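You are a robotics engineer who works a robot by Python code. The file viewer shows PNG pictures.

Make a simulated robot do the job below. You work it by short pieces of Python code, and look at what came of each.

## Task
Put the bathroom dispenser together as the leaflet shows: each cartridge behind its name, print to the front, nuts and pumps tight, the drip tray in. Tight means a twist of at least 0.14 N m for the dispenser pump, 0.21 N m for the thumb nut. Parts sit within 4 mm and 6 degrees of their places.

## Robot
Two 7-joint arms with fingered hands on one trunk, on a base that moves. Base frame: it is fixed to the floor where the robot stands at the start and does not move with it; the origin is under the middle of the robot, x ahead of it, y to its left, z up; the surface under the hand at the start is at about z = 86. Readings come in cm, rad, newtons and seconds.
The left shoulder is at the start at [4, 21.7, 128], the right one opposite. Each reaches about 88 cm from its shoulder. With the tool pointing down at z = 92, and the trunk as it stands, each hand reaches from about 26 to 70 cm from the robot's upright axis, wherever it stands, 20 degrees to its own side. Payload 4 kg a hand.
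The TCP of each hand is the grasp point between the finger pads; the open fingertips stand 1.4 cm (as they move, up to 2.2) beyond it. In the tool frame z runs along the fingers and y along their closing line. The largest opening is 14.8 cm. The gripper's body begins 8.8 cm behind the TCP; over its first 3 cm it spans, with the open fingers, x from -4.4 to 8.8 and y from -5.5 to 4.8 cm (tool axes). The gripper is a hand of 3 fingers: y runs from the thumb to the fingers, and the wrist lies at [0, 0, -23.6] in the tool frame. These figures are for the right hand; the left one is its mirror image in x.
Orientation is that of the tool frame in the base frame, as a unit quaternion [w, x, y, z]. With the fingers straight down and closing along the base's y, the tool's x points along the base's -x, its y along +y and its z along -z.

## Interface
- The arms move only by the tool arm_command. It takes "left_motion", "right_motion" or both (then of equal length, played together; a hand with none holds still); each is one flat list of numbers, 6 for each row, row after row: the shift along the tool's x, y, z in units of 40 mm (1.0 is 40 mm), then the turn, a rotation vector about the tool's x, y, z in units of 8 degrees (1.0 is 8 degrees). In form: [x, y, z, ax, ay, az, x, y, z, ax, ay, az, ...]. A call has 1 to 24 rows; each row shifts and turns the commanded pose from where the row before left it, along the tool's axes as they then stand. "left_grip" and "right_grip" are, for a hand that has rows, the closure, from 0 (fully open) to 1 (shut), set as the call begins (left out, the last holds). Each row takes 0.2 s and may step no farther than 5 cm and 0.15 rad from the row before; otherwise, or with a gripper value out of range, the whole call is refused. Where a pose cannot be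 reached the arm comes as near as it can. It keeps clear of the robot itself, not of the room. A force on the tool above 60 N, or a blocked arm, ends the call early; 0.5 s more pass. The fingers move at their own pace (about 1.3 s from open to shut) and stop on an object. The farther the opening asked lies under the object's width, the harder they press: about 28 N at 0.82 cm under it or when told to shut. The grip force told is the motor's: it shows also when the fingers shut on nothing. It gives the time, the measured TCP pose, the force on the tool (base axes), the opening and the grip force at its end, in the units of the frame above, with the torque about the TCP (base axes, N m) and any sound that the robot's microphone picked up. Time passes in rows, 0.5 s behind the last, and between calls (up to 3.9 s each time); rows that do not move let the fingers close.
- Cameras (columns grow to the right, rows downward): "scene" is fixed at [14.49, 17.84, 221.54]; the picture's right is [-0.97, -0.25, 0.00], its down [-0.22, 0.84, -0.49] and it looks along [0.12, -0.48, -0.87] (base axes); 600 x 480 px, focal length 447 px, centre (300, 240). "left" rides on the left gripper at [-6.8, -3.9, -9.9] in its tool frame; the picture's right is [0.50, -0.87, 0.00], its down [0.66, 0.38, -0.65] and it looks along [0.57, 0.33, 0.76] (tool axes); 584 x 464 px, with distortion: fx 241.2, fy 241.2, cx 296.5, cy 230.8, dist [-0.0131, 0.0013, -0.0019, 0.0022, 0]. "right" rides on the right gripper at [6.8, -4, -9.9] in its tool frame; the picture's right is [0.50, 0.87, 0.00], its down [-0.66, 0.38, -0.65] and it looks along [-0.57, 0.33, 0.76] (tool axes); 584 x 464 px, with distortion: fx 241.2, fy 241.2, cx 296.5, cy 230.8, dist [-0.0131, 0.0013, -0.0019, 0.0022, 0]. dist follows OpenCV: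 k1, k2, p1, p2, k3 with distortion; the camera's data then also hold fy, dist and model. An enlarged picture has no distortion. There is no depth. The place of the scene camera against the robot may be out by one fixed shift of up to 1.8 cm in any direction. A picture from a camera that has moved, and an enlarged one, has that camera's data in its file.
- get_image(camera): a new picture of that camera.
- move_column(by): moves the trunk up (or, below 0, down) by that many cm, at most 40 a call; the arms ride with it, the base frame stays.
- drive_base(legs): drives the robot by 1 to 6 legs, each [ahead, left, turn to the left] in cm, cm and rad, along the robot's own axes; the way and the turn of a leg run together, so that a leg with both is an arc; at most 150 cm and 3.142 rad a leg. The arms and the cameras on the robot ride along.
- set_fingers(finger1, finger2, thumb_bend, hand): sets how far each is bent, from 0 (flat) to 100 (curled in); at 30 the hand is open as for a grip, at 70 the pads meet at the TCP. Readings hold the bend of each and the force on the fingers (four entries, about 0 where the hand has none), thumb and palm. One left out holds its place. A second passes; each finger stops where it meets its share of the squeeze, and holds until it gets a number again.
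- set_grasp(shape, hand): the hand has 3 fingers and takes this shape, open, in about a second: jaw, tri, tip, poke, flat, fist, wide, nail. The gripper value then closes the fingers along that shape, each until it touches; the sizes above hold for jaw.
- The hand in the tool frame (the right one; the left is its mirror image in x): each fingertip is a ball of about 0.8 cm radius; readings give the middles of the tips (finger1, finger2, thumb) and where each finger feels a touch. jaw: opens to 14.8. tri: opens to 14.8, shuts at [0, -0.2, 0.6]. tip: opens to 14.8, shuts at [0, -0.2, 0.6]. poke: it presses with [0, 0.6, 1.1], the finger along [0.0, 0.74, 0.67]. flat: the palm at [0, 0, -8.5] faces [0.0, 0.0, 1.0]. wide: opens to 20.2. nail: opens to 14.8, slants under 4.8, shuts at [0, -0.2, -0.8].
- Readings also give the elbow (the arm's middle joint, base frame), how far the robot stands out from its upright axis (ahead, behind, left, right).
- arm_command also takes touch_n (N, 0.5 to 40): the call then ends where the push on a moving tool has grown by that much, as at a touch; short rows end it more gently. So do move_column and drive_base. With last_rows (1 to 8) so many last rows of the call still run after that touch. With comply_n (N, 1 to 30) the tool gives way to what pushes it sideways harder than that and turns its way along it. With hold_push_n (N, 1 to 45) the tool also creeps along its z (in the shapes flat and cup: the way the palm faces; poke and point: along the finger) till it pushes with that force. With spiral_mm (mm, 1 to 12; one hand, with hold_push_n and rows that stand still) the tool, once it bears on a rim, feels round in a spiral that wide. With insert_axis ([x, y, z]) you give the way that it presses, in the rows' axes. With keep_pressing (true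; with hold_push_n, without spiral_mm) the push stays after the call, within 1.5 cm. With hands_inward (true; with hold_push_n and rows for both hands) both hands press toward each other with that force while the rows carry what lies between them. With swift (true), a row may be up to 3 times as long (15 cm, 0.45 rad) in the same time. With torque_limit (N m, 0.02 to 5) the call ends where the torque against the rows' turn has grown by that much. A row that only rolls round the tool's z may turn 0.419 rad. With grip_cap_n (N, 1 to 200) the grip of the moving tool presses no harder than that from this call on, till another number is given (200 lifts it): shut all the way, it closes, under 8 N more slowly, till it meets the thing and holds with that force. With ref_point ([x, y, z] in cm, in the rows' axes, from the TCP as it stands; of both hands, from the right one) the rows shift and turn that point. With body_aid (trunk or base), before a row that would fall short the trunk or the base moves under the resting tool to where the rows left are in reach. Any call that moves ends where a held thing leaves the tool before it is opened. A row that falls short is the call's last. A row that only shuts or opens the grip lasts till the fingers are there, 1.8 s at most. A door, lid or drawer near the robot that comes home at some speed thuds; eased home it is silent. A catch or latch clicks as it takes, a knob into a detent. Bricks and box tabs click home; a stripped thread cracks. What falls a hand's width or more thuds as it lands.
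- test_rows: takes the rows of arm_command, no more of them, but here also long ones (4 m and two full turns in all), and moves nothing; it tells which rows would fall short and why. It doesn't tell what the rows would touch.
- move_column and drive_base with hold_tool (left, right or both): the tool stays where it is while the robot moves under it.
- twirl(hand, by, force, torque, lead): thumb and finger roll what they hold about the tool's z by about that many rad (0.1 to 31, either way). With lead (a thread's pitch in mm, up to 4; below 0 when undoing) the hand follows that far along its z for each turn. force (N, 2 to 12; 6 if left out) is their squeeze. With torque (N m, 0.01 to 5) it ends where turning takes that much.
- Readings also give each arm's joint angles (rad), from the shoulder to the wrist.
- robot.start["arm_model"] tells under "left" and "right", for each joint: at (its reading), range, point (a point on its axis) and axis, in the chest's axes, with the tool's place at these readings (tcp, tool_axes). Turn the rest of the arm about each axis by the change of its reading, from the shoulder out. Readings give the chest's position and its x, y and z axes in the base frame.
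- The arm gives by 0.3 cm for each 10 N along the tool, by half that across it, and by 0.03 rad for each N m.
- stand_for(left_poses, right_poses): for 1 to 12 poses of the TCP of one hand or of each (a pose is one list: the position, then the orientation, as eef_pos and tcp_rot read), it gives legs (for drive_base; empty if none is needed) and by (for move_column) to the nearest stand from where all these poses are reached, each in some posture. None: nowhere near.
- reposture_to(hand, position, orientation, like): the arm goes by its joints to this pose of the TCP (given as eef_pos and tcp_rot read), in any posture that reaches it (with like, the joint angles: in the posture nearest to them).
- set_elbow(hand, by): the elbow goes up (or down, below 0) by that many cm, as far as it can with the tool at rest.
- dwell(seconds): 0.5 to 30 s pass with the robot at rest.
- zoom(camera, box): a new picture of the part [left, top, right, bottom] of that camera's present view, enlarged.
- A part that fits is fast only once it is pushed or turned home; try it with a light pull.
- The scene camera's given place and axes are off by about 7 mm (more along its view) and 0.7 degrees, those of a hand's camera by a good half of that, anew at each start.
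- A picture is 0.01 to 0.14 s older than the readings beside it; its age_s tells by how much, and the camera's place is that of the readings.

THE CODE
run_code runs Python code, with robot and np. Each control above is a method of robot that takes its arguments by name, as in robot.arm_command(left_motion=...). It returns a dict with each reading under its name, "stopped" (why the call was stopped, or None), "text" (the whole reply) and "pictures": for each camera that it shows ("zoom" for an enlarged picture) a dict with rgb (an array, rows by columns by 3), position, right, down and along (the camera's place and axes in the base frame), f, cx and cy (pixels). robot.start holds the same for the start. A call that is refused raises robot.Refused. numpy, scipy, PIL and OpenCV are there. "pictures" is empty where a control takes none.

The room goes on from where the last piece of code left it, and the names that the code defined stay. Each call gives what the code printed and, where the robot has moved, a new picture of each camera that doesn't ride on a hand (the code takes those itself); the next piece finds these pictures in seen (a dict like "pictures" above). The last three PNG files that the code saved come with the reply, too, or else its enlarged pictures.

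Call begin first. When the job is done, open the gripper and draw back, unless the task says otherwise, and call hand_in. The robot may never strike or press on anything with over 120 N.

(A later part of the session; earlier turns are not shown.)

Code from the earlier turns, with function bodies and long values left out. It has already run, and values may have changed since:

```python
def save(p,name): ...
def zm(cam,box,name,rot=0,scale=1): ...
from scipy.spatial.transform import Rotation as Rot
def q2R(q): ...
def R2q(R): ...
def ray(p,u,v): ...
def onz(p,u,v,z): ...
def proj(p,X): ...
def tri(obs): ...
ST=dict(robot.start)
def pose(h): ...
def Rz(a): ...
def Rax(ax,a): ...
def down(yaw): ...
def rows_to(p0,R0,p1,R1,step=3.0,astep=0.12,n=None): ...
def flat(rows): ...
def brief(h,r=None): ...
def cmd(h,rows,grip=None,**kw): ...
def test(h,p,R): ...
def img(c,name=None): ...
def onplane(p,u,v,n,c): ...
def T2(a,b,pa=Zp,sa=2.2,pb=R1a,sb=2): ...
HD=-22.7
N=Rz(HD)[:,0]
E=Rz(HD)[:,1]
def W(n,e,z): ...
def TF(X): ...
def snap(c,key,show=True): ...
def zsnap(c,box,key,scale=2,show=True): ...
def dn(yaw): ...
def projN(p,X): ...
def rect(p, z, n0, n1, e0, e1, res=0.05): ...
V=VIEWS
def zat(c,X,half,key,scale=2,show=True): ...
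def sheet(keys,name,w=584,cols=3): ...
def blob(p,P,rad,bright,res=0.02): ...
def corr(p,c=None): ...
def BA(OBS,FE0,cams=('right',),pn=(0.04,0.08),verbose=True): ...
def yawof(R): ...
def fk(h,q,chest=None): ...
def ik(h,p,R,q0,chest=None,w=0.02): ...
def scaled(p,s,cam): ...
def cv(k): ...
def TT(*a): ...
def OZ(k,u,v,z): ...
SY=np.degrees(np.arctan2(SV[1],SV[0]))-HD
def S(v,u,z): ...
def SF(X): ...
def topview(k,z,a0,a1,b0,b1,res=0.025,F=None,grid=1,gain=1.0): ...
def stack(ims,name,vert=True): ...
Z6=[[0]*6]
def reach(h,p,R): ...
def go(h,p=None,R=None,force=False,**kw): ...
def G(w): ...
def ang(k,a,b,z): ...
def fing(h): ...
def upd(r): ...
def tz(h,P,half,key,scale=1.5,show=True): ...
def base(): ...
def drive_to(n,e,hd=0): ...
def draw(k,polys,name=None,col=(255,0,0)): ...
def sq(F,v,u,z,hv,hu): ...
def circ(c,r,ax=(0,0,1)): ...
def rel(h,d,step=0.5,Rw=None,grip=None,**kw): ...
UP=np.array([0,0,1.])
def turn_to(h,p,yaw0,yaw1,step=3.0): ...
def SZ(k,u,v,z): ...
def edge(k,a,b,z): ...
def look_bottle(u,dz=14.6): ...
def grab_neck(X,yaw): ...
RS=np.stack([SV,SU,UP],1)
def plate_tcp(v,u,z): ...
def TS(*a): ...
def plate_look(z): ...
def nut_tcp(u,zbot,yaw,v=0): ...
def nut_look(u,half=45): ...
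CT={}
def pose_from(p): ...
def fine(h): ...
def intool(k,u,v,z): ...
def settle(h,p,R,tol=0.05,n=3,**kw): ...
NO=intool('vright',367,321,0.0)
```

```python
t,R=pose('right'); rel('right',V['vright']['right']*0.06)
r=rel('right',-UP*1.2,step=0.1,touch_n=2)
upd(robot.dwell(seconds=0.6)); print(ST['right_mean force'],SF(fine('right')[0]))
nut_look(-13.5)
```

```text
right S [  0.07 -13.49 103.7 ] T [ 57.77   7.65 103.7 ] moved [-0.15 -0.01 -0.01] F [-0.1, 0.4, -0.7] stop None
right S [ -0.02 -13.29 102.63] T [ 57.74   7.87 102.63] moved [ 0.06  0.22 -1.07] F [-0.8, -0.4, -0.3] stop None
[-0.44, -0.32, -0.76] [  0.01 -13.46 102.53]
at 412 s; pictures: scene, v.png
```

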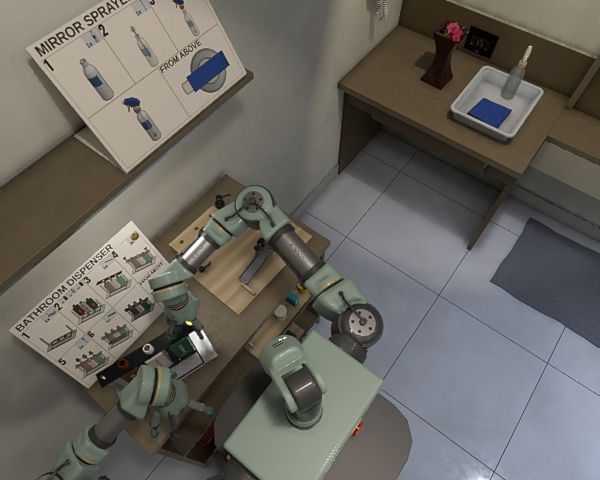

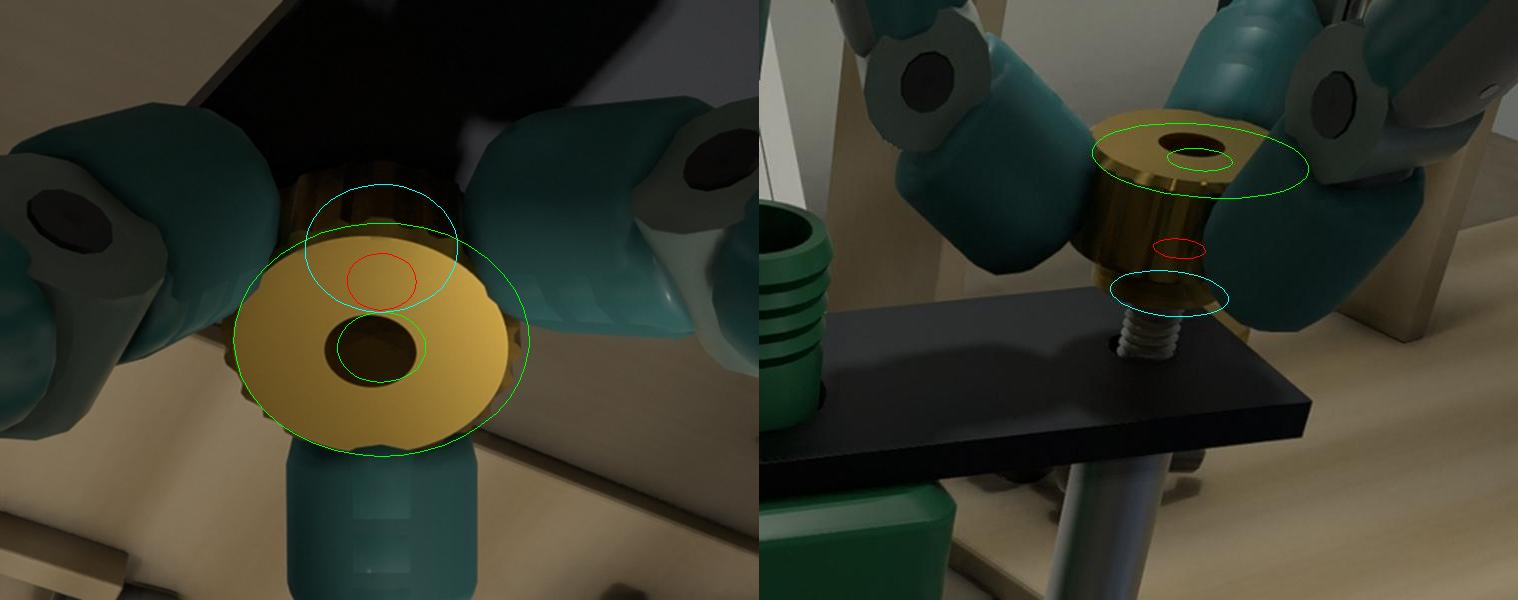

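```python
r=rel('right',-UP*0.8,step=0.08,touch_n=2)
upd(robot.dwell(seconds=0.6)); print(ST['right_mean force'],SF(fine('right')[0])); print([l for l in r['text'].split('\n') if 'sound' in l or 'heard' in l or 'micro' in l])
nut_look(-13.5)
```

```text
right S [  0.1 -13.3 102. ] T [ 57.86   7.83 102.  ] moved [ 0.18  0.06 -0.53] F [-3.2, 0.3, -1.7] stop stopped in row 7 (right hand): the force on the tool changed by as much as was asked; the commanded pose now lies on the row's line, as far along as the tool got
[-1.68, 1.54, -1.02] [ -0.07 -13.36 102.05]
[]
at 414 s; pictures: scene, v.png
```

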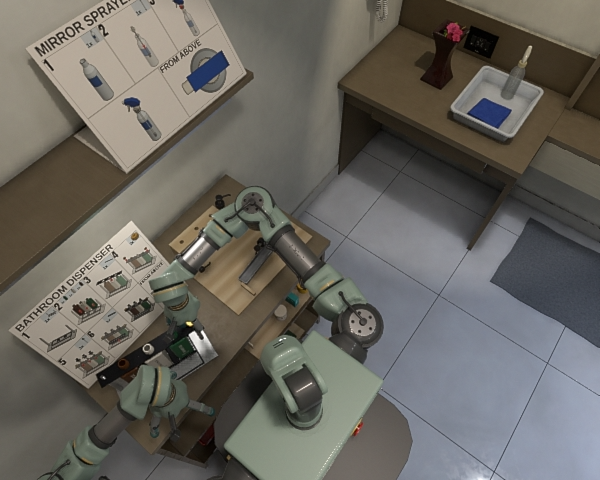

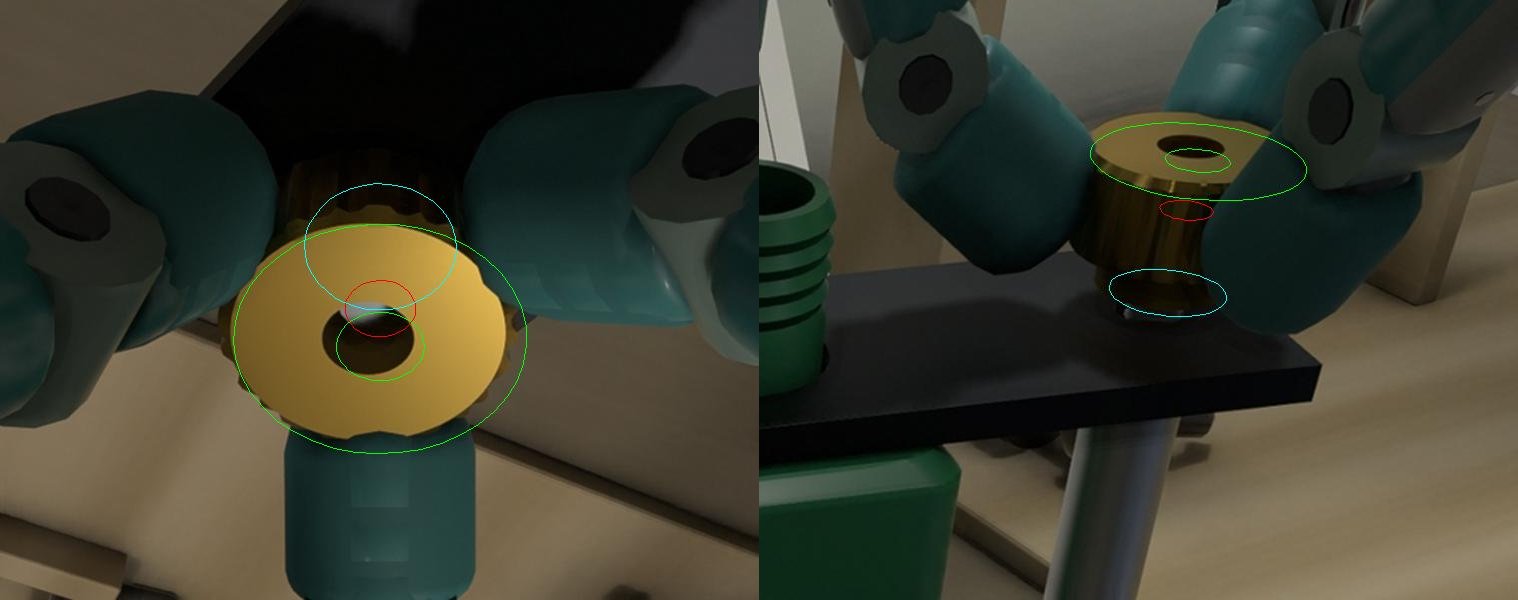

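```python
def snd(r): return [l for l in r['text'].split('\n') if any(s in l.lower() for s in('sound','heard','micro','click','crack','thud','reach'))]
def spin(deg,per=12,ref=None,**kw):
    n=int(np.ceil(abs(deg)/per)); rows=[[0,0,0,0,0,deg/n/8]]*n
    if ref is not None: kw['ref_point']=[float(x) for x in ref]
    for i in range(0,n,24):
        r=cmd('right',rows[i:i+24],**kw)
        if r['stopped']: break
    t,R=pose('right'); print('yaw %.1f'%(yawof(R)%360),'S',SF(t),'F',ST['right_force'],'T',ST['right_ft_torque'],r['stopped'],snd(r)); return r
for i in range(3):
    r=spin(96,ref=[NO[0],NO[1],0],hold_push_n=2,torque_limit=0.15); fing('right')
    if r['stopped']: break
nut_look(-13.5)
```

```text
yaw 169.1 S [  0.09 -13.53 101.99] F [-1.2, -0.8, 0.5] T [0.02, -0.02, 0.03] None []
{'bend': [66.0, 65.0, 62.0], 'finger forces': [6.3, 7.7, 0.0, 0.0, 3.9, 0.0], 'fingertips': [[1.64, 0.81, 0.33], [-1.67, 1.03, 0.3], [0.03, -1.84, 0.42]], 'touch': [[0.97, 0.73, 0.35], [-1.26, 0.7, 0.26], [-0.14, -1.4, 0.39]]}
yaw 73.3 S [  0.02 -13.65 101.97] F [-1.0, -2.1, 0.6] T [-0.02, 0.0, 0.05] None []
{'bend': [65.0, 65.0, 62.0], 'finger forces': [6.6, 7.2, 0.0, 0.0, 5.0, 0.1], 'fingertips': [[1.64, 0.94, 0.35], [-1.55, 1.06, 0.33], [0.03, -1.84, 0.42]], 'touch': [[1.05, 0.62, 0.47], [-1.15, 0.77, 0.29], [-0.16, -1.4, 0.35]]}
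yaw 337.1 S [ -0.09 -13.43 101.8 ] F [-1.3, -0.3, 1.4] T [0.0, 0.03, 0.02] None []
{'bend': [66.0, 65.0, 62.0], 'finger forces': [6.5, 7.7, 0.1, 0.0, 5.4, 0.0], 'fingertips': [[1.64, 0.94, 0.35], [-1.6, 0.87, 0.31], [0.0, -2.03, 0.36]], 'touch': [[1.01, 0.72, 0.42], [-1.23, 0.6, 0.34], [-0.08, -1.44, 0.46]]}
at 421 s; pictures: scene, v.png
```

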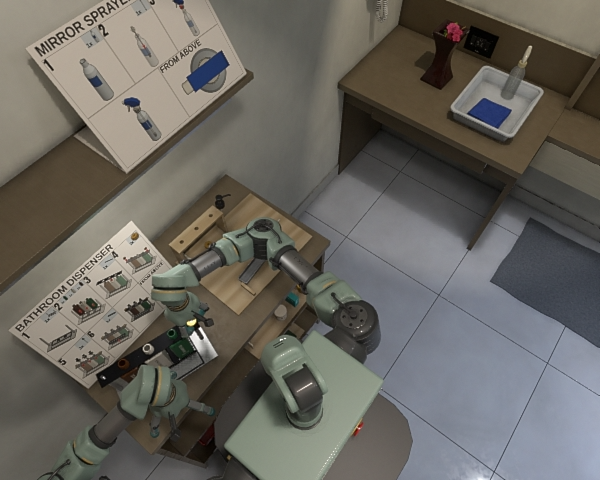

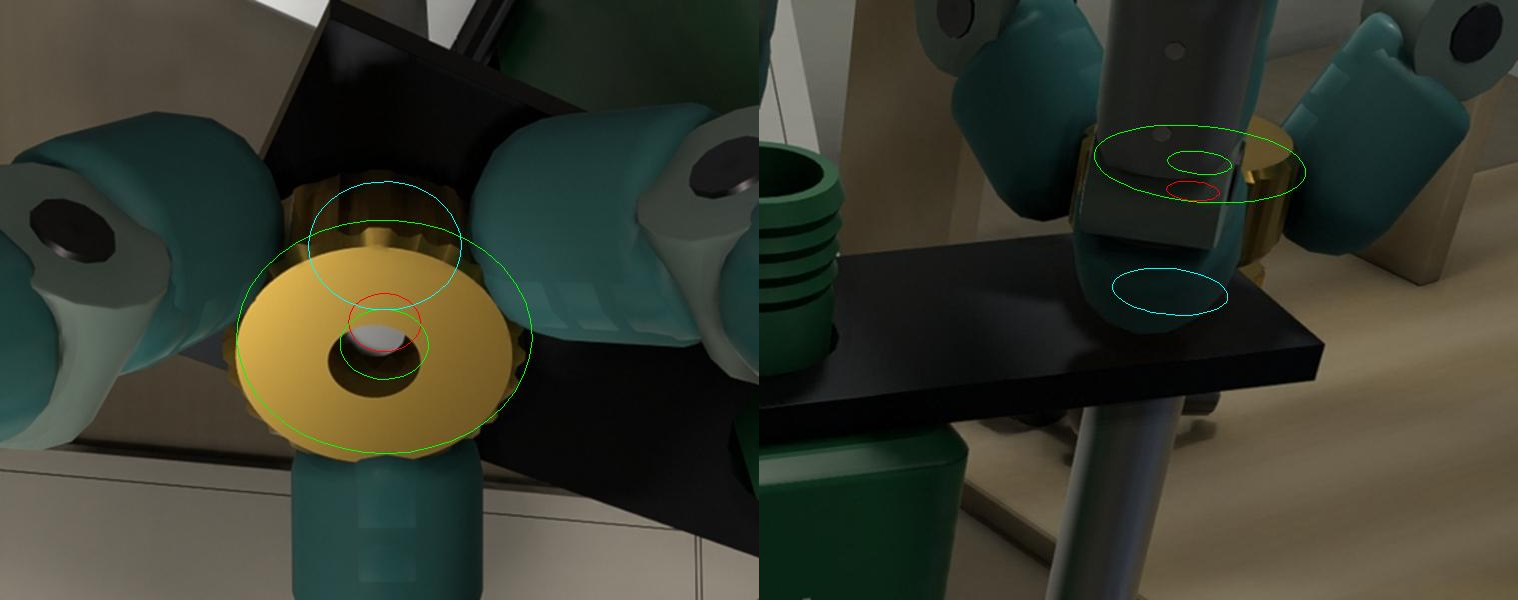

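```python
def regrip(back,wopen,lift,cap,ref,dz=0,wpre=None):
    cmd('right',Z6*2,G(wopen))
    n=int(np.ceil(back/22)); nl=int(np.ceil(lift/1.5))
    r=cmd('right',[[0,0,-lift/4/nl,0,0,0]]*nl+Z6); assert not r['stopped'],r['text']
    r=cmd('right',[[0,0,0,0,0,-back/n/8]]*n+Z6,ref_point=[float(x) for x in ref]); assert not r['stopped'] and not snd(r),r['text']
    n=int(np.ceil((lift+dz)/0.4))
    r=cmd('right',[[0,0,(lift+dz)/4/n,0,0,0]]*n,touch_n=3); assert not r['stopped'],r['text']
    cmd('right',Z6*4,1.0,grip_cap_n=cap); fing('right'); print('w',ST['right_grip_width'],'F',ST['right_mean force'],SF(pose('right')[0]))
REF=[NO[0],NO[1],0]
regrip(288,3.9,1.4,10,REF)
for i in range(3):
    r=spin(96,ref=REF,hold_push_n=2,torque_limit=0.12)
    if r['stopped']: break
fing('right'); nut_look(-13.5)
```

```text
{'bend': [65.0, 64.0, 62.0], 'finger forces': [5.4, 6.5, 0.0, 0.1, 5.7, 0.0], 'fingertips': [[1.49, 0.84, 0.55], [-1.69, 1.03, 0.66], [0.0, -2.13, 0.45]], 'touch': [[1.01, 0.46, 0.51], [-1.35, 0.7, 0.58], [0.1, -1.52, 0.53]]}
w 2.53 F [0.03, -0.12, 0.02] [  0.16 -13.44 101.83]
yaw 169.0 S [  0.11 -13.64 101.81] F [-1.2, -0.4, 2.4] T [0.0, 0.01, 0.06] None []
yaw 73.0 S [ -0.03 -13.63 101.65] F [-2.5, 1.0, 1.1] T [0.02, 0.0, 0.0] None []
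yaw 336.8 S [  0.06 -13.34 101.57] F [0.6, 0.7, 3.1] T [-0.02, -0.02, 0.03] None []
{'bend': [65.0, 64.0, 62.0], 'finger forces': [6.9, 8.7, 0.0, 0.0, 7.5, 0.0], 'fingertips': [[1.5, 0.91, 0.61], [-1.57, 1.12, 0.49], [0.08, -1.99, 0.52]], 'touch': [[1.11, 0.6, 0.63], [-1.14, 0.69, 0.52], [0.12, -1.45, 0.52]]}
at 436 s; pictures: scene, v.png
```

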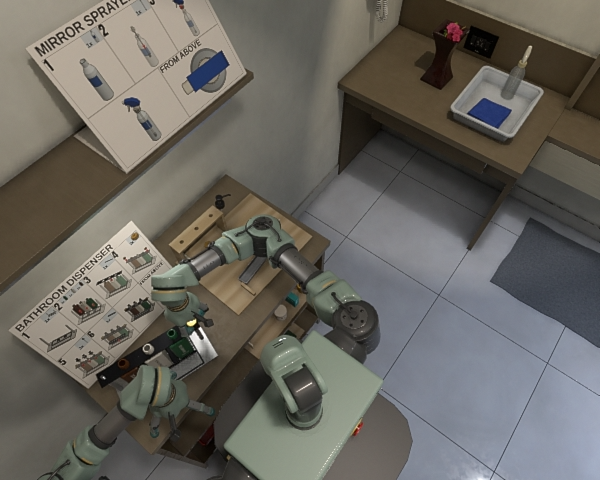

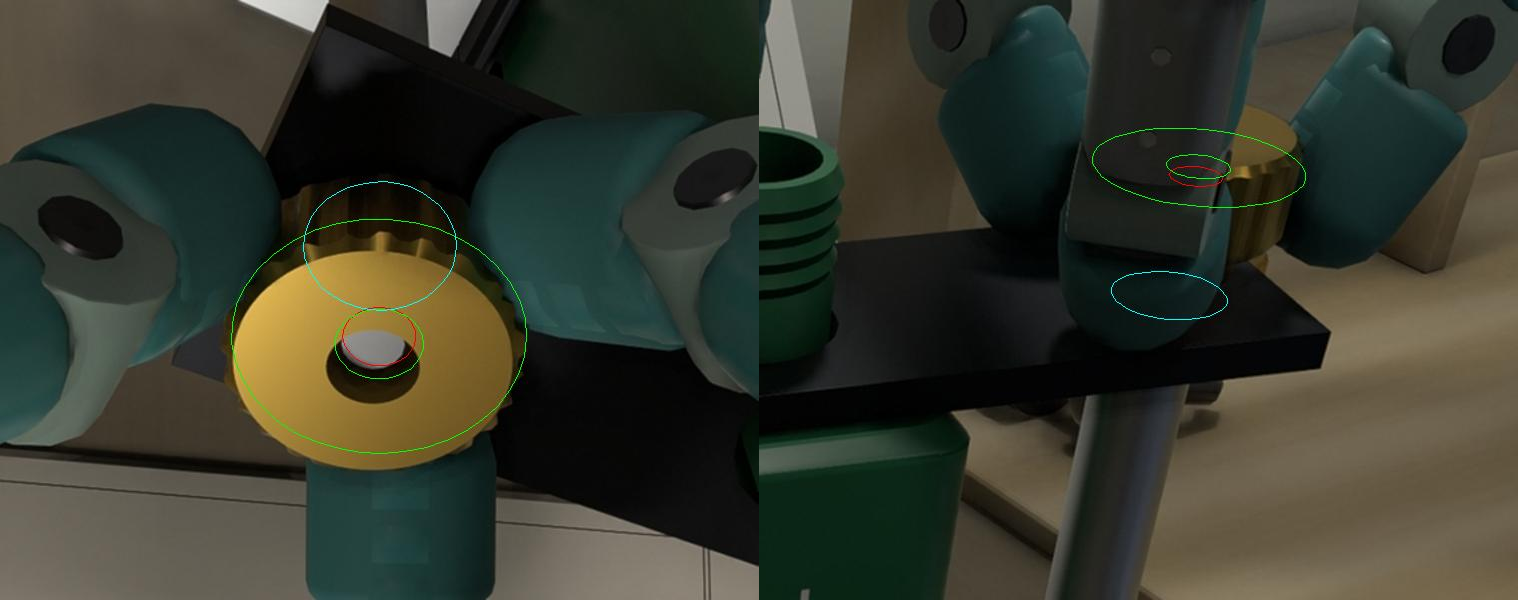

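```python
regrip(288,3.9,1.4,10,REF,dz=-0.3)
for i in range(3):
    r=spin(96,ref=REF,hold_push_n=1.5,torque_limit=0.12)
    if r['stopped']: break
fing('right'); nut_look(-13.5)
```

```text
{'bend': [65.0, 65.0, 63.0], 'finger forces': [6.7, 5.3, 0.1, 0.1, 6.9, 0.0], 'fingertips': [[1.45, 0.86, 0.59], [-1.6, 0.91, 0.5], [-0.01, -2.01, 0.62]], 'touch': [[1.12, 0.6, 0.55], [-1.06, 0.67, 0.46], [-0.14, -1.5, 0.63]]}
w 2.25 F [0.01, 0.26, 0.26] [  0.16 -13.44 101.89]
yaw 169.0 S [  0.16 -13.63 101.71] F [-1.9, -0.9, 1.3] T [-0.01, 0.01, 0.02] None []
yaw 73.1 S [ -0.11 -13.57 101.56] F [-3.0, 0.8, 2.7] T [0.05, 0.04, 0.04] None []
yaw 337.2 S [ -0.1  -13.35 101.75] F [-1.6, 2.2, 0.3] T [0.01, -0.01, 0.01] None []
{'bend': [65.0, 65.0, 63.0], 'finger forces': [8.7, 8.1, 0.0, 0.0, 10.1, 0.0], 'fingertips': [[1.54, 0.83, 0.67], [-1.51, 0.92, 0.48], [-0.03, -1.93, 0.51]], 'touch': [[1.09, 0.5, 0.56], [-1.12, 0.55, 0.53], [0.05, -1.37, 0.56]]}
at 451 s; pictures: scene, v.png
```

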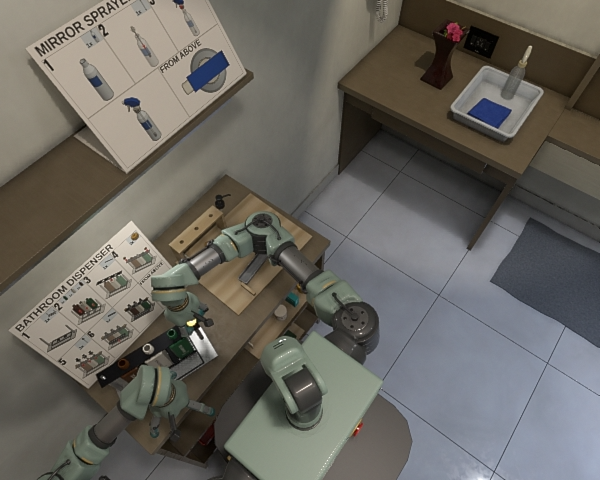

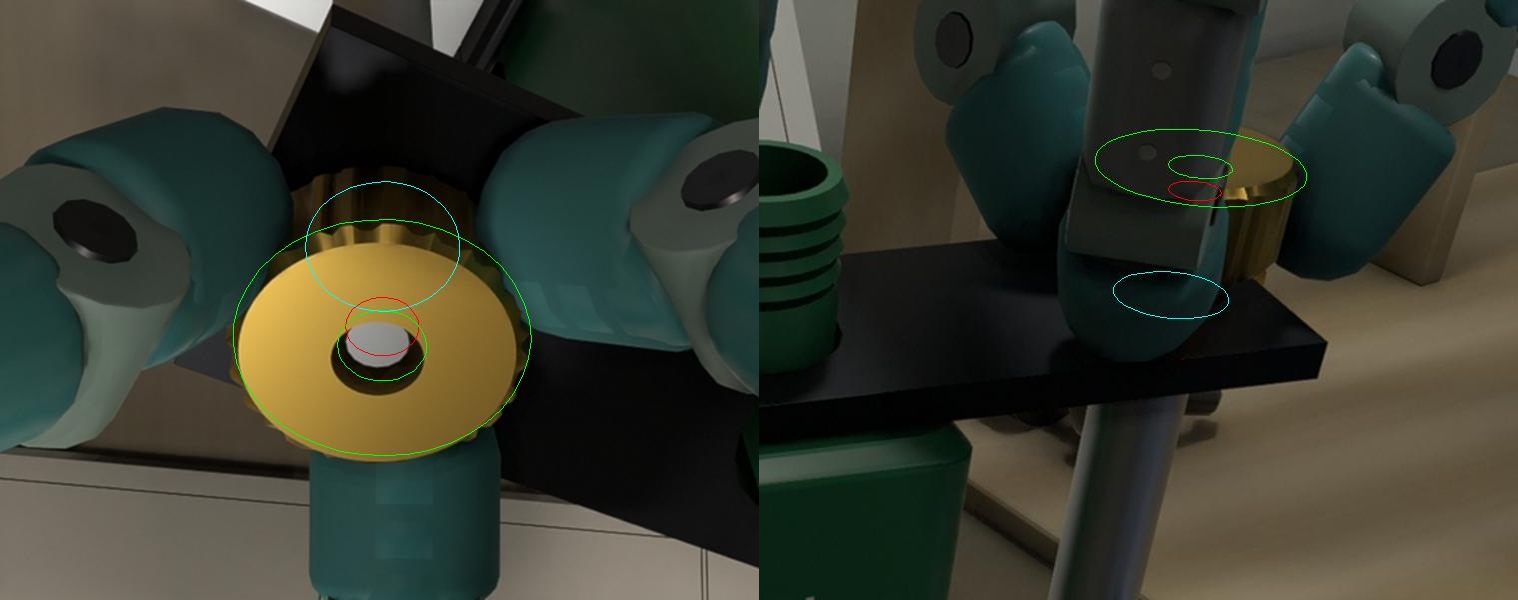

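```python
regrip(288,3.9,1.4,10,REF,dz=-0.15)
for i in range(3):
    r=spin(96,per=10,ref=REF,hold_push_n=1.5,torque_limit=0.12)
    if r['stopped']: break
fing('right'); nut_look(-13.5)
```

```text
{'bend': [65.0, 64.0, 63.0], 'finger forces': [7.8, 8.1, 0.0, 0.0, 9.5, 0.1], 'fingertips': [[1.48, 0.93, 0.55], [-1.6, 0.99, 0.47], [0.01, -1.95, 0.58]], 'touch': [[1.03, 0.7, 0.62], [-1.13, 0.73, 0.48], [-0.12, -1.51, 0.67]]}
w 2.43 F [-0.38, 0.69, 0.01] [  0.14 -13.41 101.74]
yaw 168.9 S [  0.17 -13.59 101.59] F [-2.2, 1.5, 3.1] T [0.01, 0.07, 0.05] None []
yaw 72.7 S [ -0.01 -13.55 101.54] F [-3.0, 0.7, 1.4] T [0.0, 0.02, 0.03] None []
yaw 337.2 S [  0.08 -13.33 101.54] F [0.6, 0.3, 3.0] T [-0.04, 0.03, 0.14] None []
{'bend': [66.0, 66.0, 63.0], 'finger forces': [7.0, 8.7, 0.1, 0.0, 9.7, 0.0], 'fingertips': [[1.32, 1.19, 0.49], [-1.27, 1.13, 0.38], [0.01, -2.01, 0.66]], 'touch': [[0.91, 0.75, 0.52], [-0.84, 0.68, 0.39], [0.01, -1.49, 0.64]]}
at 468 s; pictures: scene, v.png
```

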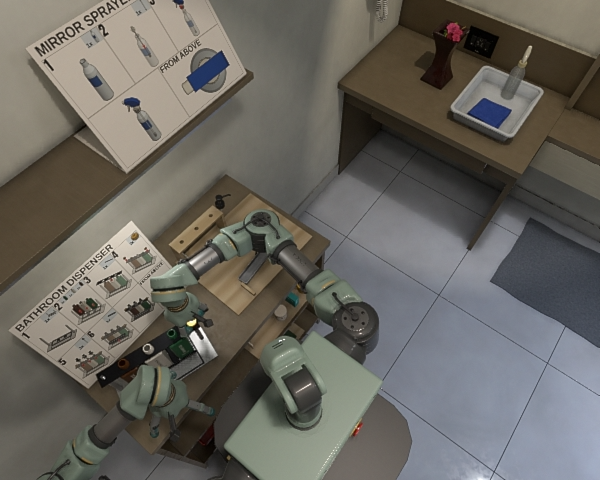

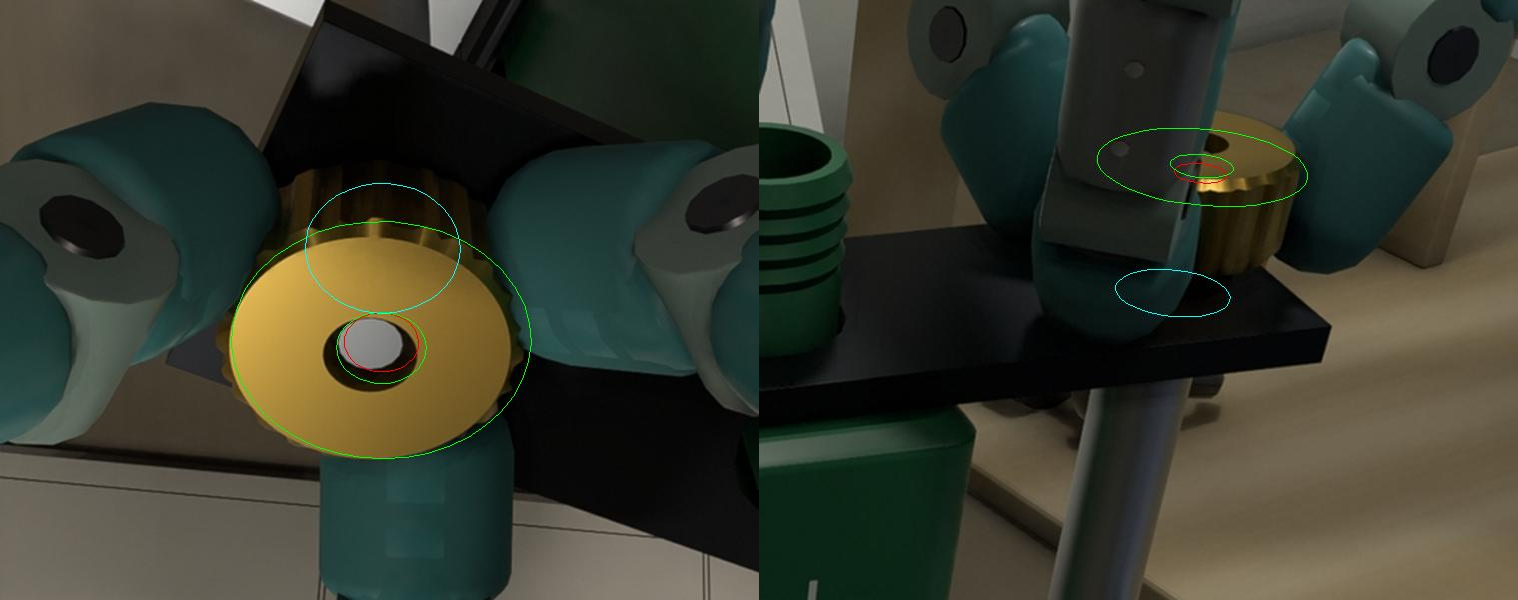

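```python
def torq(n=5,h='right'):
    Ts=[];Fs=[]
    for i in range(n):
        upd(robot.dwell(seconds=0.5)); Ts.append(ST[h+'_ft_torque']); Fs.append(ST[h+'_mean force'])
    return np.mean(Ts,0),np.mean(Fs,0)
regrip(120,3.9,1.4,25,REF,dz=-0.2)
T0,F0=torq(8); print('zero',np.round(T0,3).tolist(),F0)
def tighten(target,step,nmax,ref,T0=0):
    for i in range(nmax):
        r=cmd('right',[[0,0,0,0,0,step/16]]*2,ref_point=[float(x) for x in ref])
        T,F=torq(3)
        if T[2]>target-0.04: T2,F=torq(5); T=(3*T+5*T2)/8
        print('%d yaw %.1f Tz %.3f'%(i,yawof(pose('right')[1])%360,T[2]-T0),F,snd(r),r['stopped'])
        if T[2]-T0>=target or r['stopped']: return True
    return False
tighten(0.27,4,12,REF)
fing('right'); nut_look(-13.5)
```

```text
{'bend': [65.0, 64.0, 64.0], 'finger forces': [15.8, 15.7, 0.1, 0.0, 14.1, 0.0], 'fingertips': [[1.57, 0.89, 0.55], [-1.7, 0.96, 0.62], [-0.03, -1.83, 0.48]], 'touch': [[1.12, 0.58, 0.53], [-1.18, 0.89, 0.58], [0.1, -1.36, 0.49]]}
w 2.23 F [-0.09, 0.89, -0.16] [  0.07 -13.56 101.5 ]
zero [0.001, 0.002, -0.023] [0.08 1.83 0.07]
0 yaw 93.0 Tz 0.063 [ 2.93 -0.17 -0.16] [] None
1 yaw 89.1 Tz 0.140 [ 4.54 -1.03  0.08] [] None
2 yaw 85.4 Tz 0.170 [ 2.25 -1.49 -0.13] [] None
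3 yaw 81.4 Tz 0.227 [ 2.38 -1.26  0.1 ] [] None
4 yaw 77.5 Tz 0.210 [ 2.56 -1.7  -0.1 ] [] None
5 yaw 73.4 Tz 0.259 [ 3.01 -3.46 -0.02] [] None
6 yaw 69.5 Tz 0.260 [ 0.97 -3.55  0.02] [] None
7 yaw 65.3 Tz 0.223 [-0.06 -3.7   0.05] [] None
8 yaw 61.3 Tz 0.259 [-1.72 -3.69 -0.19] [] None
9 yaw 57.4 Tz 0.285 [-1.22 -3.98  0.18] [] None
{'bend': [66.0, 64.0, 64.0], 'finger forces': [22.5, 26.3, 0.0, 0.0, 19.8, 0.1], 'fingertips': [[1.41, 0.78, 0.55], [-1.71, 0.87, 0.57], [0.02, -1.74, 0.43]], 'touch': [[1.01, 0.66, 0.48], [-1.33, 0.65, 0.56], [-0.09, -1.3, 0.42]]}
at 514 s; pictures: scene, v.png
```

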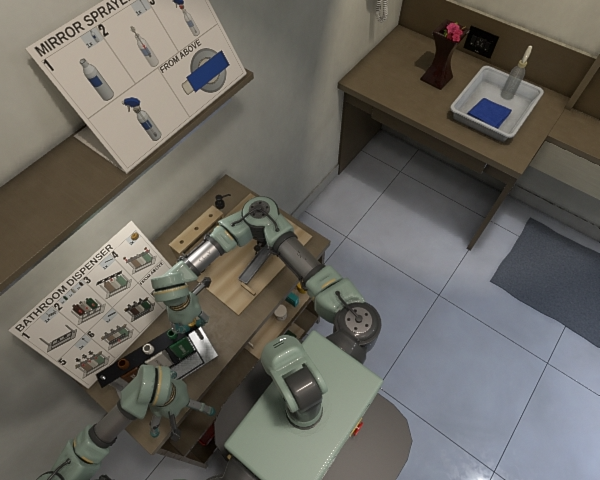

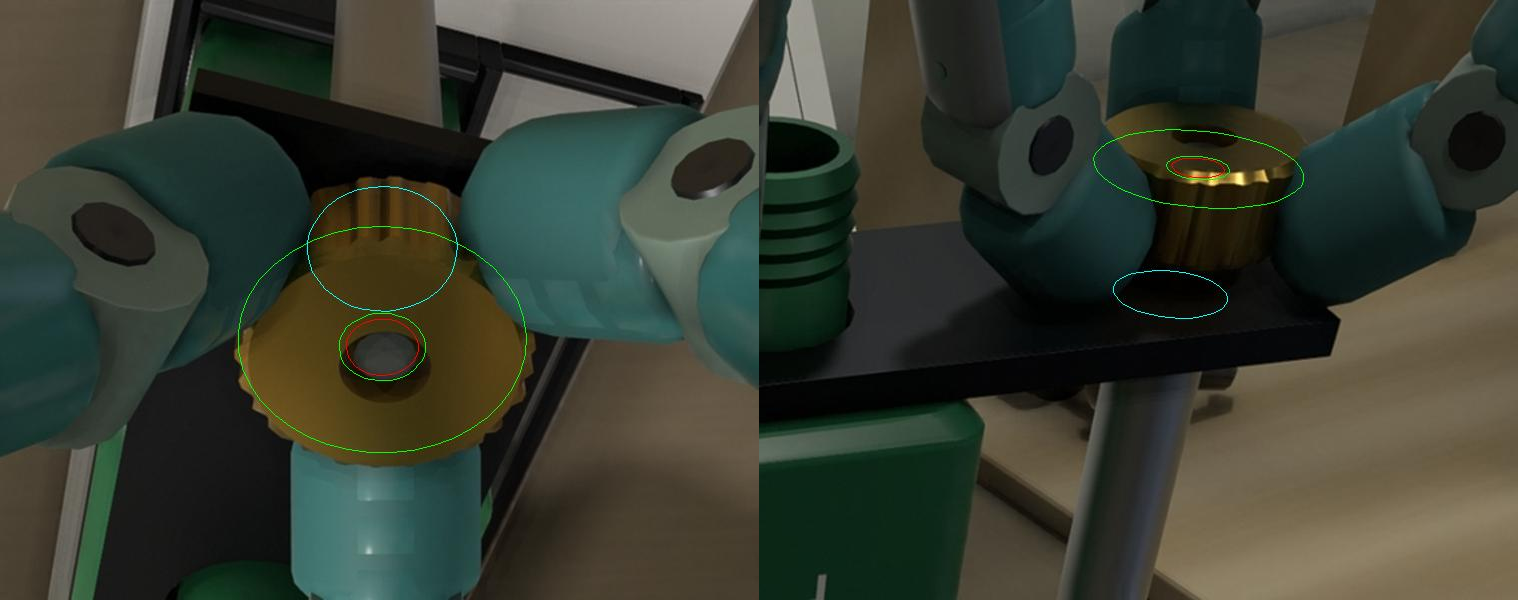

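```python
tighten(0.30,4,3,REF)
cmd('right',Z6*3,G(3.9))
T0,F0=torq(6); print('zero',np.round(T0,3).tolist(),F0)
rel('right',UP*7,step=1.2)
go('left',W(44,38,113),dn(190))
go('right',S(-6,-8,111),dn(SY),grip=0)
zat('right',S(0,-3,101),170,'n1',2,False); draw('n1',[circ(S(0,u,102.1),0.9) for u in(-7.4,0,7.4)]+[circ(S(0,u,101.45),0.35) for u in(-13.5,13.5)]+[sq(S,-2,0,87,5.7,14.9)])
```

```text
0 yaw 53.6 Tz 0.286 [-0.64 -3.67  0.1 ] [] None
1 yaw 49.8 Tz 0.312 [-1.46 -2.33 -0.02] [] None
zero [0.0, 0.003, -0.007] [-0.03 -0.07  0.1 ]
right S [ -0.08 -13.44 108.37] T [ 57.65   7.75 108.37] moved [0.   0.27 6.7 ] F [0.6, 0.2, 0.5] stop None
left p [ 55.2   18.19 112.91] z [ 0.   -0.01 -1.  ] y [-0.22 -0.97  0.01] F [-0.2, 0.0, 0.3] T [0.02, -0.01, -0.04] w 14.81 gf 0.0 stop None
   err [-0.06  0.11 -0.09] deg 0.45
right p [ 55.5   -7.23 110.95] z [ 0. -0. -1.] y [0.66 0.75 0.  ] F [-0.1, 1.4, 0.7] T [0.05, 0.01, 0.0] w 14.79 gf 0.1 stop None
   err [ 0.23 -0.12 -0.05] deg 0.50
at 535 s; pictures: scene, n1.png
```

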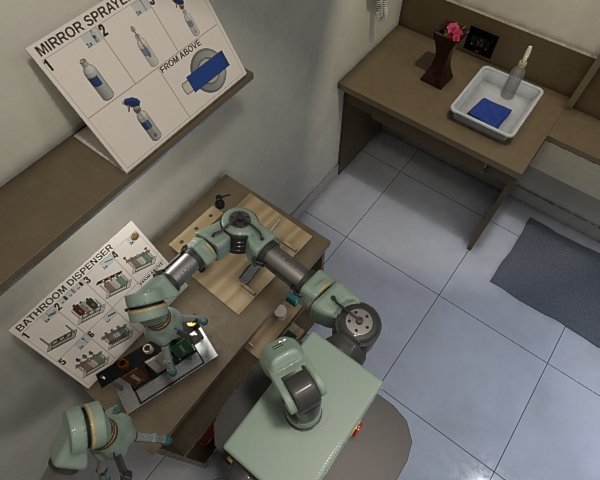

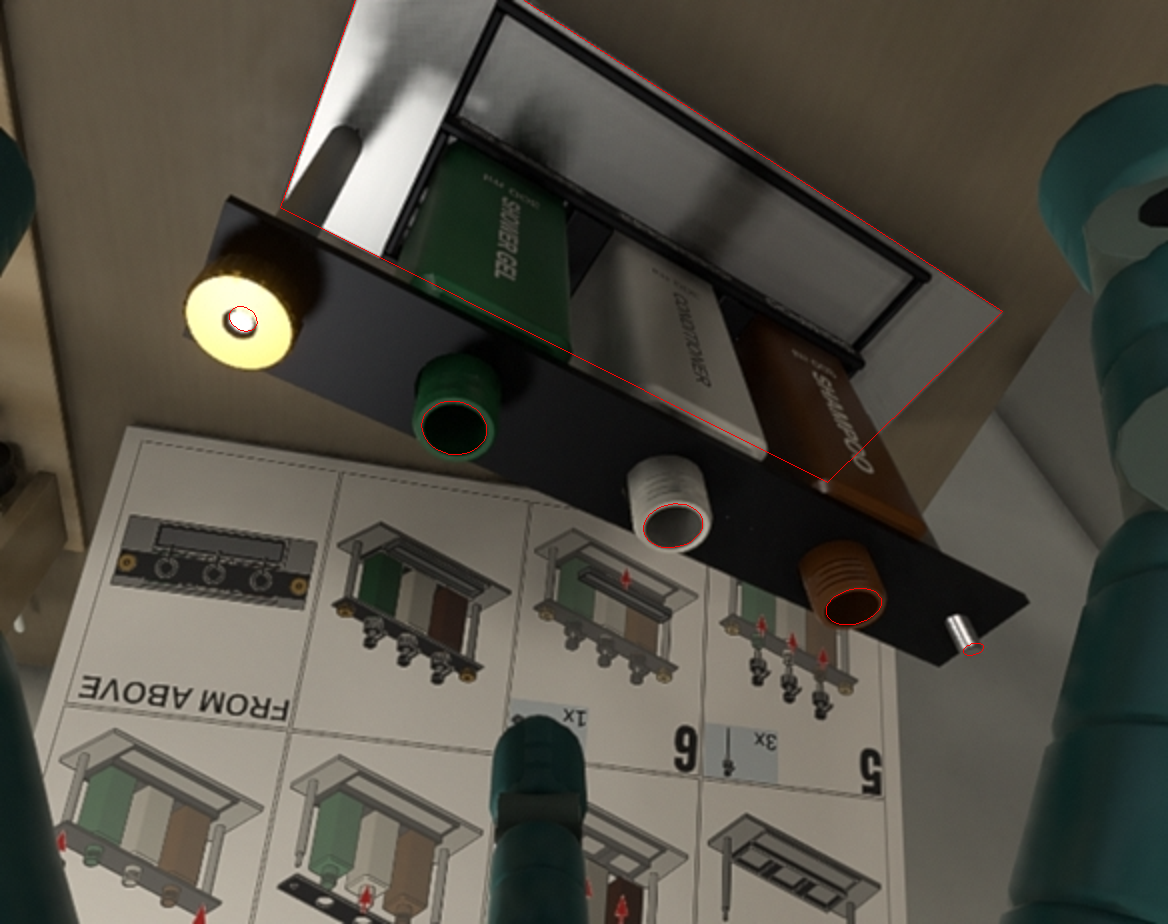

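```python
def fj(k,pip,dip):
    p=cv(k); t,Rt=pose_from(V[k]); out=[]
    for uv,off in [(pip,1.0),(dip,0.9)]:
        o,d=ray(p,*uv); o=Rt.T@(o-t); d=Rt.T@d; nn=np.array([0.5,-0.866,0]); X=o+d*(off-o@nn)/(d@nn); out+=[X@np.array([.866,.5,0]),X[2]]
    return out
FT=np.array([[3.04]+fj('g_jaw',(431,217),(367,184)),[5.54]+fj('u1',(461,212),(393,171)),[14.8]+fj('a1',(505,208),(482,143))]); print(FT)
FT=np.vstack([[0,4.1,-4.0,2.5,-0.85],FT])
DIRS=np.array([[.866,.5,0],[-.866,.5,0],[0,-1,0]])
def hand_spheres(w,h='right'):
    ws=[w]*3 if np.isscalar(w) else w; out=[]
    for i,(d,wi) in enumerate(zip(DIRS,ws)):
        pr,pz,dr,dz=[np.interp(wi,FT[:,0],FT[:,j]) for j in range(1,5)]
        ch=[d*(wi/2+0.8)+[0,0,0.6],d*dr+[0,0,dz],d*pr+[0,0,pz],d*3.6+[0,0,-9.2]]; rr=[0.8,0.92,1.08,1.1]
        for j in range(3):
            for s in np.linspace(0,1,5)[:-1]: out.append((ch[j]*(1-s)+ch[j+1]*s,rr[j]*(1-s)+rr[j+1]*s,'f%d_%d%s'%(i,j,'tip' if j==0 and s<0.3 else '')))
    for a in np.linspace(0,2*np.pi,13)[:-1]:
        for z in(-10.2,-12): out.append((np.array([2.8*np.cos(a),3.1*np.sin(a),z]),1.7,'palm'))
    for z in(-14,-16,-18): out.append((np.array([0,0,z]),3.7,'neck'))
    out.append((np.array([0,0,-23.6]),6.0,'wrist')); out.append((np.array([0,0,-20.5]),5.0,'wrist'))
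    out.append((np.array([7.2,-4.1,-10.4]),1.7,'cam')); out.append((np.array([5.5,-3.1,-12]),1.2,'cam'))
    Pn=np.array([o[0] for o in out],float)
    if h=='left': Pn[:,0]*=-1
    return Pn,np.array([o[1] for o in out]),[o[2] for o in out]
def box(c,half,R=np.eye(3)):
    c=np.array(c,float);half=np.array(half,float)
    def f(X):
        q=np.abs((X-c)@R)-half; return np.linalg.norm(np.maximum(q,0),axis=-1)+np.minimum(q.max(-1),0)
    return f
def cyl(a,b,r):
    a=np.array(a,float);b=np.array(b,float);L=np.linalg.norm(b-a);u=(b-a)/L
    def f(X):
        s=(X-a)@u; q=np.stack([np.linalg.norm(X-a-s[...,None]*u,axis=-1)-r,np.abs(s-L/2)-L/2],-1); return np.linalg.norm(np.maximum(q,0),axis=-1)+np.minimum(q.max(-1),0)
    return f
RB=Rz(HD-2.5)
def pump_parts(tip,head,spout_tip,name):
    tip=np.array(tip);a=(head-tip)/np.linalg.norm(head-tip); A=lambda s: head+a*(s-16.1)
    sd=spout_tip-head; sd=sd-a*(sd@a); sd/=np.linalg.norm(sd)
    return {name+'tube':cyl(A(0),A(9.3),0.28),name+'body':cyl(A(9.3),A(12.2),0.68),name+'collar':cyl(A(12.15),A(13.95),1.58),name+'stem':cyl(A(13.9),A(15.5),0.36),name+'head':cyl(A(15.5),A(16.7),1.1),name+'spout':cyl(head,head+sd*3.2,0.32),name+'spout2':cyl(head+sd*3.1,head+sd*3.95-a*0.6,0.32)}
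ENV={'board':box(W(67.75,-24.35,86.5),[15,19,0.4],RB),'table':box(W(70.7,-2.7,84.1),[24.8,43,2],Rz(HD)),
 'racktop':box(W(79.4,-16.45,99.5),[2.35,9.85,0.45],RB),'legR':box(W(79.0,-25.8,93),[2.3,0.42,6.2],RB),'legL':box(W(79.85,-7.05,93),[2.3,0.42,6.2],RB),
 'shelf':box(W(86,-2,141),[10.8,46,2.6],Rz(HD)),'wall':box(W(101.5,0,100),[5,200,100],Rz(HD)),'door':box(W(0,93.5,100),[200,5,100],Rz(HD))}
print(TT(('l4',276,273),('e0',0,0))[0] if False else '', TT(('l4',276,273),('S0',9,330)),TT(('a2',412,194),('S0',187,286)))
print('tray',TT(('c3',886,335),('b3',378,546),('p1',712,232)),TT(('c3',757,757),('b3',1101,193),('c2',841,619)),TT(('c3',835,775),('b3',1052,43),('c2',917,612)),TT(('b3',301,428),('p1',786,89)))
print('B spout',TT(('b3',704,405),('Zp',772,596)))
```

```text
[[ 3.04  5.12 -4.12  3.89 -0.95]
 [ 5.54  5.81 -4.35  4.97 -0.9 ]
 [14.8   6.64 -4.76  7.75 -1.65]]
 (array([ 89.4 ,  39.27, 112.23]), array([0.19, 0.19])) (array([74.26, -2.34, 86.46]), array([0.03, 0.03]))
tray (array([ 63.06, -33.87,  88.29]), array([0.04, 0.02, 0.05])) (array([ 61.63, -14.25,  88.38]), array([0.09, 0.06, 0.11])) (array([ 58.21, -14.55,  88.59]), array([0.16, 0.06, 0.11])) (array([ 59.61, -34.07,  88.31]), array([0.06, 0.06]))
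B spout (array([ 62.68, -24.57,  88.33]), array([0.06, 0.06]))
at 535 s; pictures: none, as the robot has not moved
```

```python
ENV['leaflet']=box(W(81.8,18.3,99.2),[0.4,21.2,15.2],Rz(HD)@Rax([0,1,0],31))
ENV['tray']=box(W(60.63,-24.2,87.6),[1.9,10.0,0.75],Rz(HD+4.15))
ENV['bat1']=box(W(55.6,-34.7,87.4),[3.05,0.52,0.55],RB); ENV['bat2']=box(W(56.6,-13.0,87.4),[3.05,0.52,0.55],RB)
ENV.update(pump_parts(W(79.65,-26.49,87.23),W(79.62,-28.15,103.0),W(77.67,-31.55,102.55),'A'))
ENV.update(pump_parts(W(65.65,-41.25,87.11),W(62.85,-25.82,90.9),W(62.5,-24.9,87.5),'B'))
ENV.update(pump_parts(W(89.6,-10.8,88.5),W(73.64,-9.03,88.5),W(73.5,-12.84,87.9),'C'))
ENV.update({'sbase':box(S(-2,0,86.55),[5.75,15,0.45],RS),'bottles':box(S(0,0,93.25),[2.55,9.95,6.25],RS),'plate':box(S(0,0,99.75),[2.2,15,0.22],RS),'rim':box(S(0,0,87.7),[3.15,10.5,0.7],RS)})
for u in(-13.5,13.5): ENV['post%g'%u]=cyl(S(0,u,87),S(0,u,99.5),0.66); ENV['nut%g'%u]=cyl(S(0,u,99.9),S(0,u,101.65),1.42)
for u in(-7.4,0,7.4): ENV['neck%g'%u]=cyl(S(0,u,99.5),S(0,u,102.1),1.15)
def clear(p,R,w,h='right',skip=(),n=4,env=None):
    Pn,rad,names=hand_spheres(w,h); X=p+Pn@R.T; out=[]
    for k,f in (env or ENV).items():
        if any(k.startswith(s) for s in skip): continue
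        d=f(X)-rad; i=np.argmin(d); out.append((round(float(d[i]),2),k,names[i]))
    return sorted(out)[:n]
NUT2=np.array([78.36,-17.75,88.0])
def lean(yaw,tilt,heading=0):
    # fingers point toward 'heading' (deg from the table's depth direction), leaning by tilt from the vertical
    return Rax(Rz(heading)@E,-tilt)@dn(yaw)
def pinch2(mid,R,w): return mid-R@np.array([0,(w/2+0.8)/2,0.6])
for th in [40,45,50,55]:
    R=lean(90,th); p=pinch2(W(*NUT2),R,3.3)
    print(th,TF(p),clear(p,R,[4.5,4.5,2.5]),clear(p,R,[3.3,3.3,2.5],n=1))
R=lean(90,48); p=pinch2(W(*NUT2),R,3.3)
print(robot.stand_for(right_poses=[list(map(float,p))+R2q(R),list(map(float,p-N*10))+R2q(R)])['text'])
```

```text
40 [ 78.91 -17.75  89.25] [(-0.39, 'racktop', 'cam'), (-0.16, 'legR', 'cam'), (0.11, 'board', 'f0_0tip'), (0.91, 'table', 'f0_0tip')] [(-0.39, 'racktop', 'cam')]
45 [ 78.8  -17.75  89.29] [(0.09, 'board', 'f0_0tip'), (0.61, 'racktop', 'f2_2'), (0.72, 'legR', 'cam'), (0.74, 'Cspout2', 'f1_1')] [(0.3, 'board', 'f0_0tip')]
50 [ 78.69 -17.75  89.32] [(0.07, 'board', 'f0_0tip'), (0.37, 'Cspout2', 'f1_1'), (0.74, 'Cspout', 'f1_2'), (0.87, 'table', 'f0_0tip')] [(0.3, 'board', 'f0_0tip')]
55 [ 78.57 -17.75  89.35] [(0.01, 'Cspout2', 'f1_1'), (0.05, 'board', 'f0_0tip'), (0.35, 'Cspout', 'f1_2'), (0.85, 'table', 'f0_0tip')] [(0.27, 'Cspout2', 'f1_1')]
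legs: []
by: 0.0
at 535 s; pictures: scene
```

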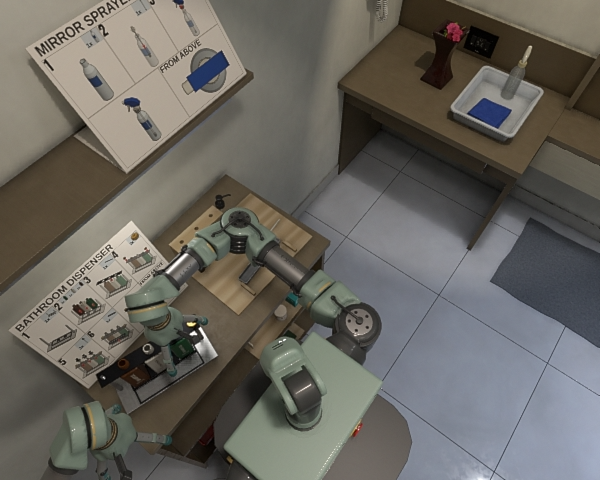

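```python
R2=lean(90,47); p2=pinch2(W(78.36,-17.75,88.1),R2,3.3)
for dn_,de,dz in [(0,0,0),(-1,0,0.2),(-3,-0.5,0.3),(-5,-1,0.3),(-8,-1.3,0.3),(-8,-1.3,0)]:
    print(dn_,clear(p2+W(dn_,de,dz),R2,[3.3,3.3,2.5],n=3))
for s in [1,2,4,7]: print('appr',s,clear(p2-R2[:,2]*s,R2,[4.5,4.5,2.5],n=3))
upd(robot.set_grasp(shape='jaw',hand='right'))
go('right',W(56,-4,112),dn(90),grip=G(4.5))
drive_to(10,-2)
go('right',p2-R2[:,2]*12+UP*2,R2)
go('right',p2-R2[:,2]*6,R2,step=1.5); print(ST['right_joint angles'],TF(np.array(ST['right_elbow'])))
zat('right',W(*NUT2),130,'k1',1.5,False); draw('k1',[circ(W(78.36,-17.75,88.6),1.4)])
```

```text
0 [(0.4, 'board', 'f0_0tip'), (0.82, 'racktop', 'f2_2'), (0.9, 'Cspout2', 'f1_1')]
-1 [(0.6, 'board', 'f0_0tip'), (0.72, 'Cspout2', 'f1_1'), (1.05, 'racktop', 'f2_2')]
-3 [(0.7, 'board', 'f0_0tip'), (0.93, 'Cspout2', 'f1_1'), (1.5, 'table', 'f0_0tip')]
-5 [(0.7, 'board', 'f0_0tip'), (1.5, 'table', 'f0_0tip'), (2.06, 'Cspout2', 'f1_1')]
-8 [(0.7, 'board', 'f0_0tip'), (1.27, 'Bhead', 'f0_2'), (1.5, 'table', 'f0_0tip')]
-8 [(0.4, 'board', 'f0_0tip'), (1.2, 'table', 'f0_0tip'), (1.22, 'Bhead', 'f0_2')]
appr 1 [(0.5, 'racktop', 'f2_2'), (0.86, 'board', 'f0_0tip'), (0.94, 'Cspout2', 'f1_1')]
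appr 2 [(0.25, 'racktop', 'f2_2'), (1.21, 'Cspout2', 'f1_1'), (1.54, 'board', 'f0_0tip')]
appr 4 [(-0.14, 'racktop', 'f2_2'), (2.1, 'Cspout2', 'f1_1'), (2.32, 'Cspout', 'f1_1')]
appr 7 [(1.11, 'racktop', 'f2_1'), (4.17, 'Cspout2', 'f1_0tip'), (4.35, 'Cspout', 'f1_0')]
right p [ 49.82 -25.2  112.01] z [-0.    0.01 -1.  ] y [-0.92  0.39  0.01] F [0.3, -0.6, 0.8] T [0.02, 0.01, -0.02] w 4.51 gf 0.0 stop None
   err [-0.3   0.1   0.01] deg 0.46
base [10.19 -2.15  0.3 ] None [51.0, 27.6, 58.5, 48.6]
Traceback (most recent call last):
  File "code92", line 9, in <module>
    go('right',p2-R2[:,2]*12+UP*2,R2)
    ~~^^^^^^^^^^^^^^^^^^^^^^^^^^^^^^^
  File "code29", line 12, in go
    if not ok: raise RuntimeError(t)
               ^^^^^^^^^^^^^^^^^^^^^
RuntimeError: right hand would fall short: row 3 (row 3: joint 5 at its end (1 is at the shoulder); short by 0.8 cm and 0.052 rad; another posture of the arm reaches the last pose; with body_aid the robot looks for a place from which the rows are in reach)
right fingertips at the last pose, as now bent (base frame): [[56.3, -45.3, 98.1], [58.3, -40.5, 98.1], [60.1, -44.0, 101.4]]
at 541 s; pictures: scene
```

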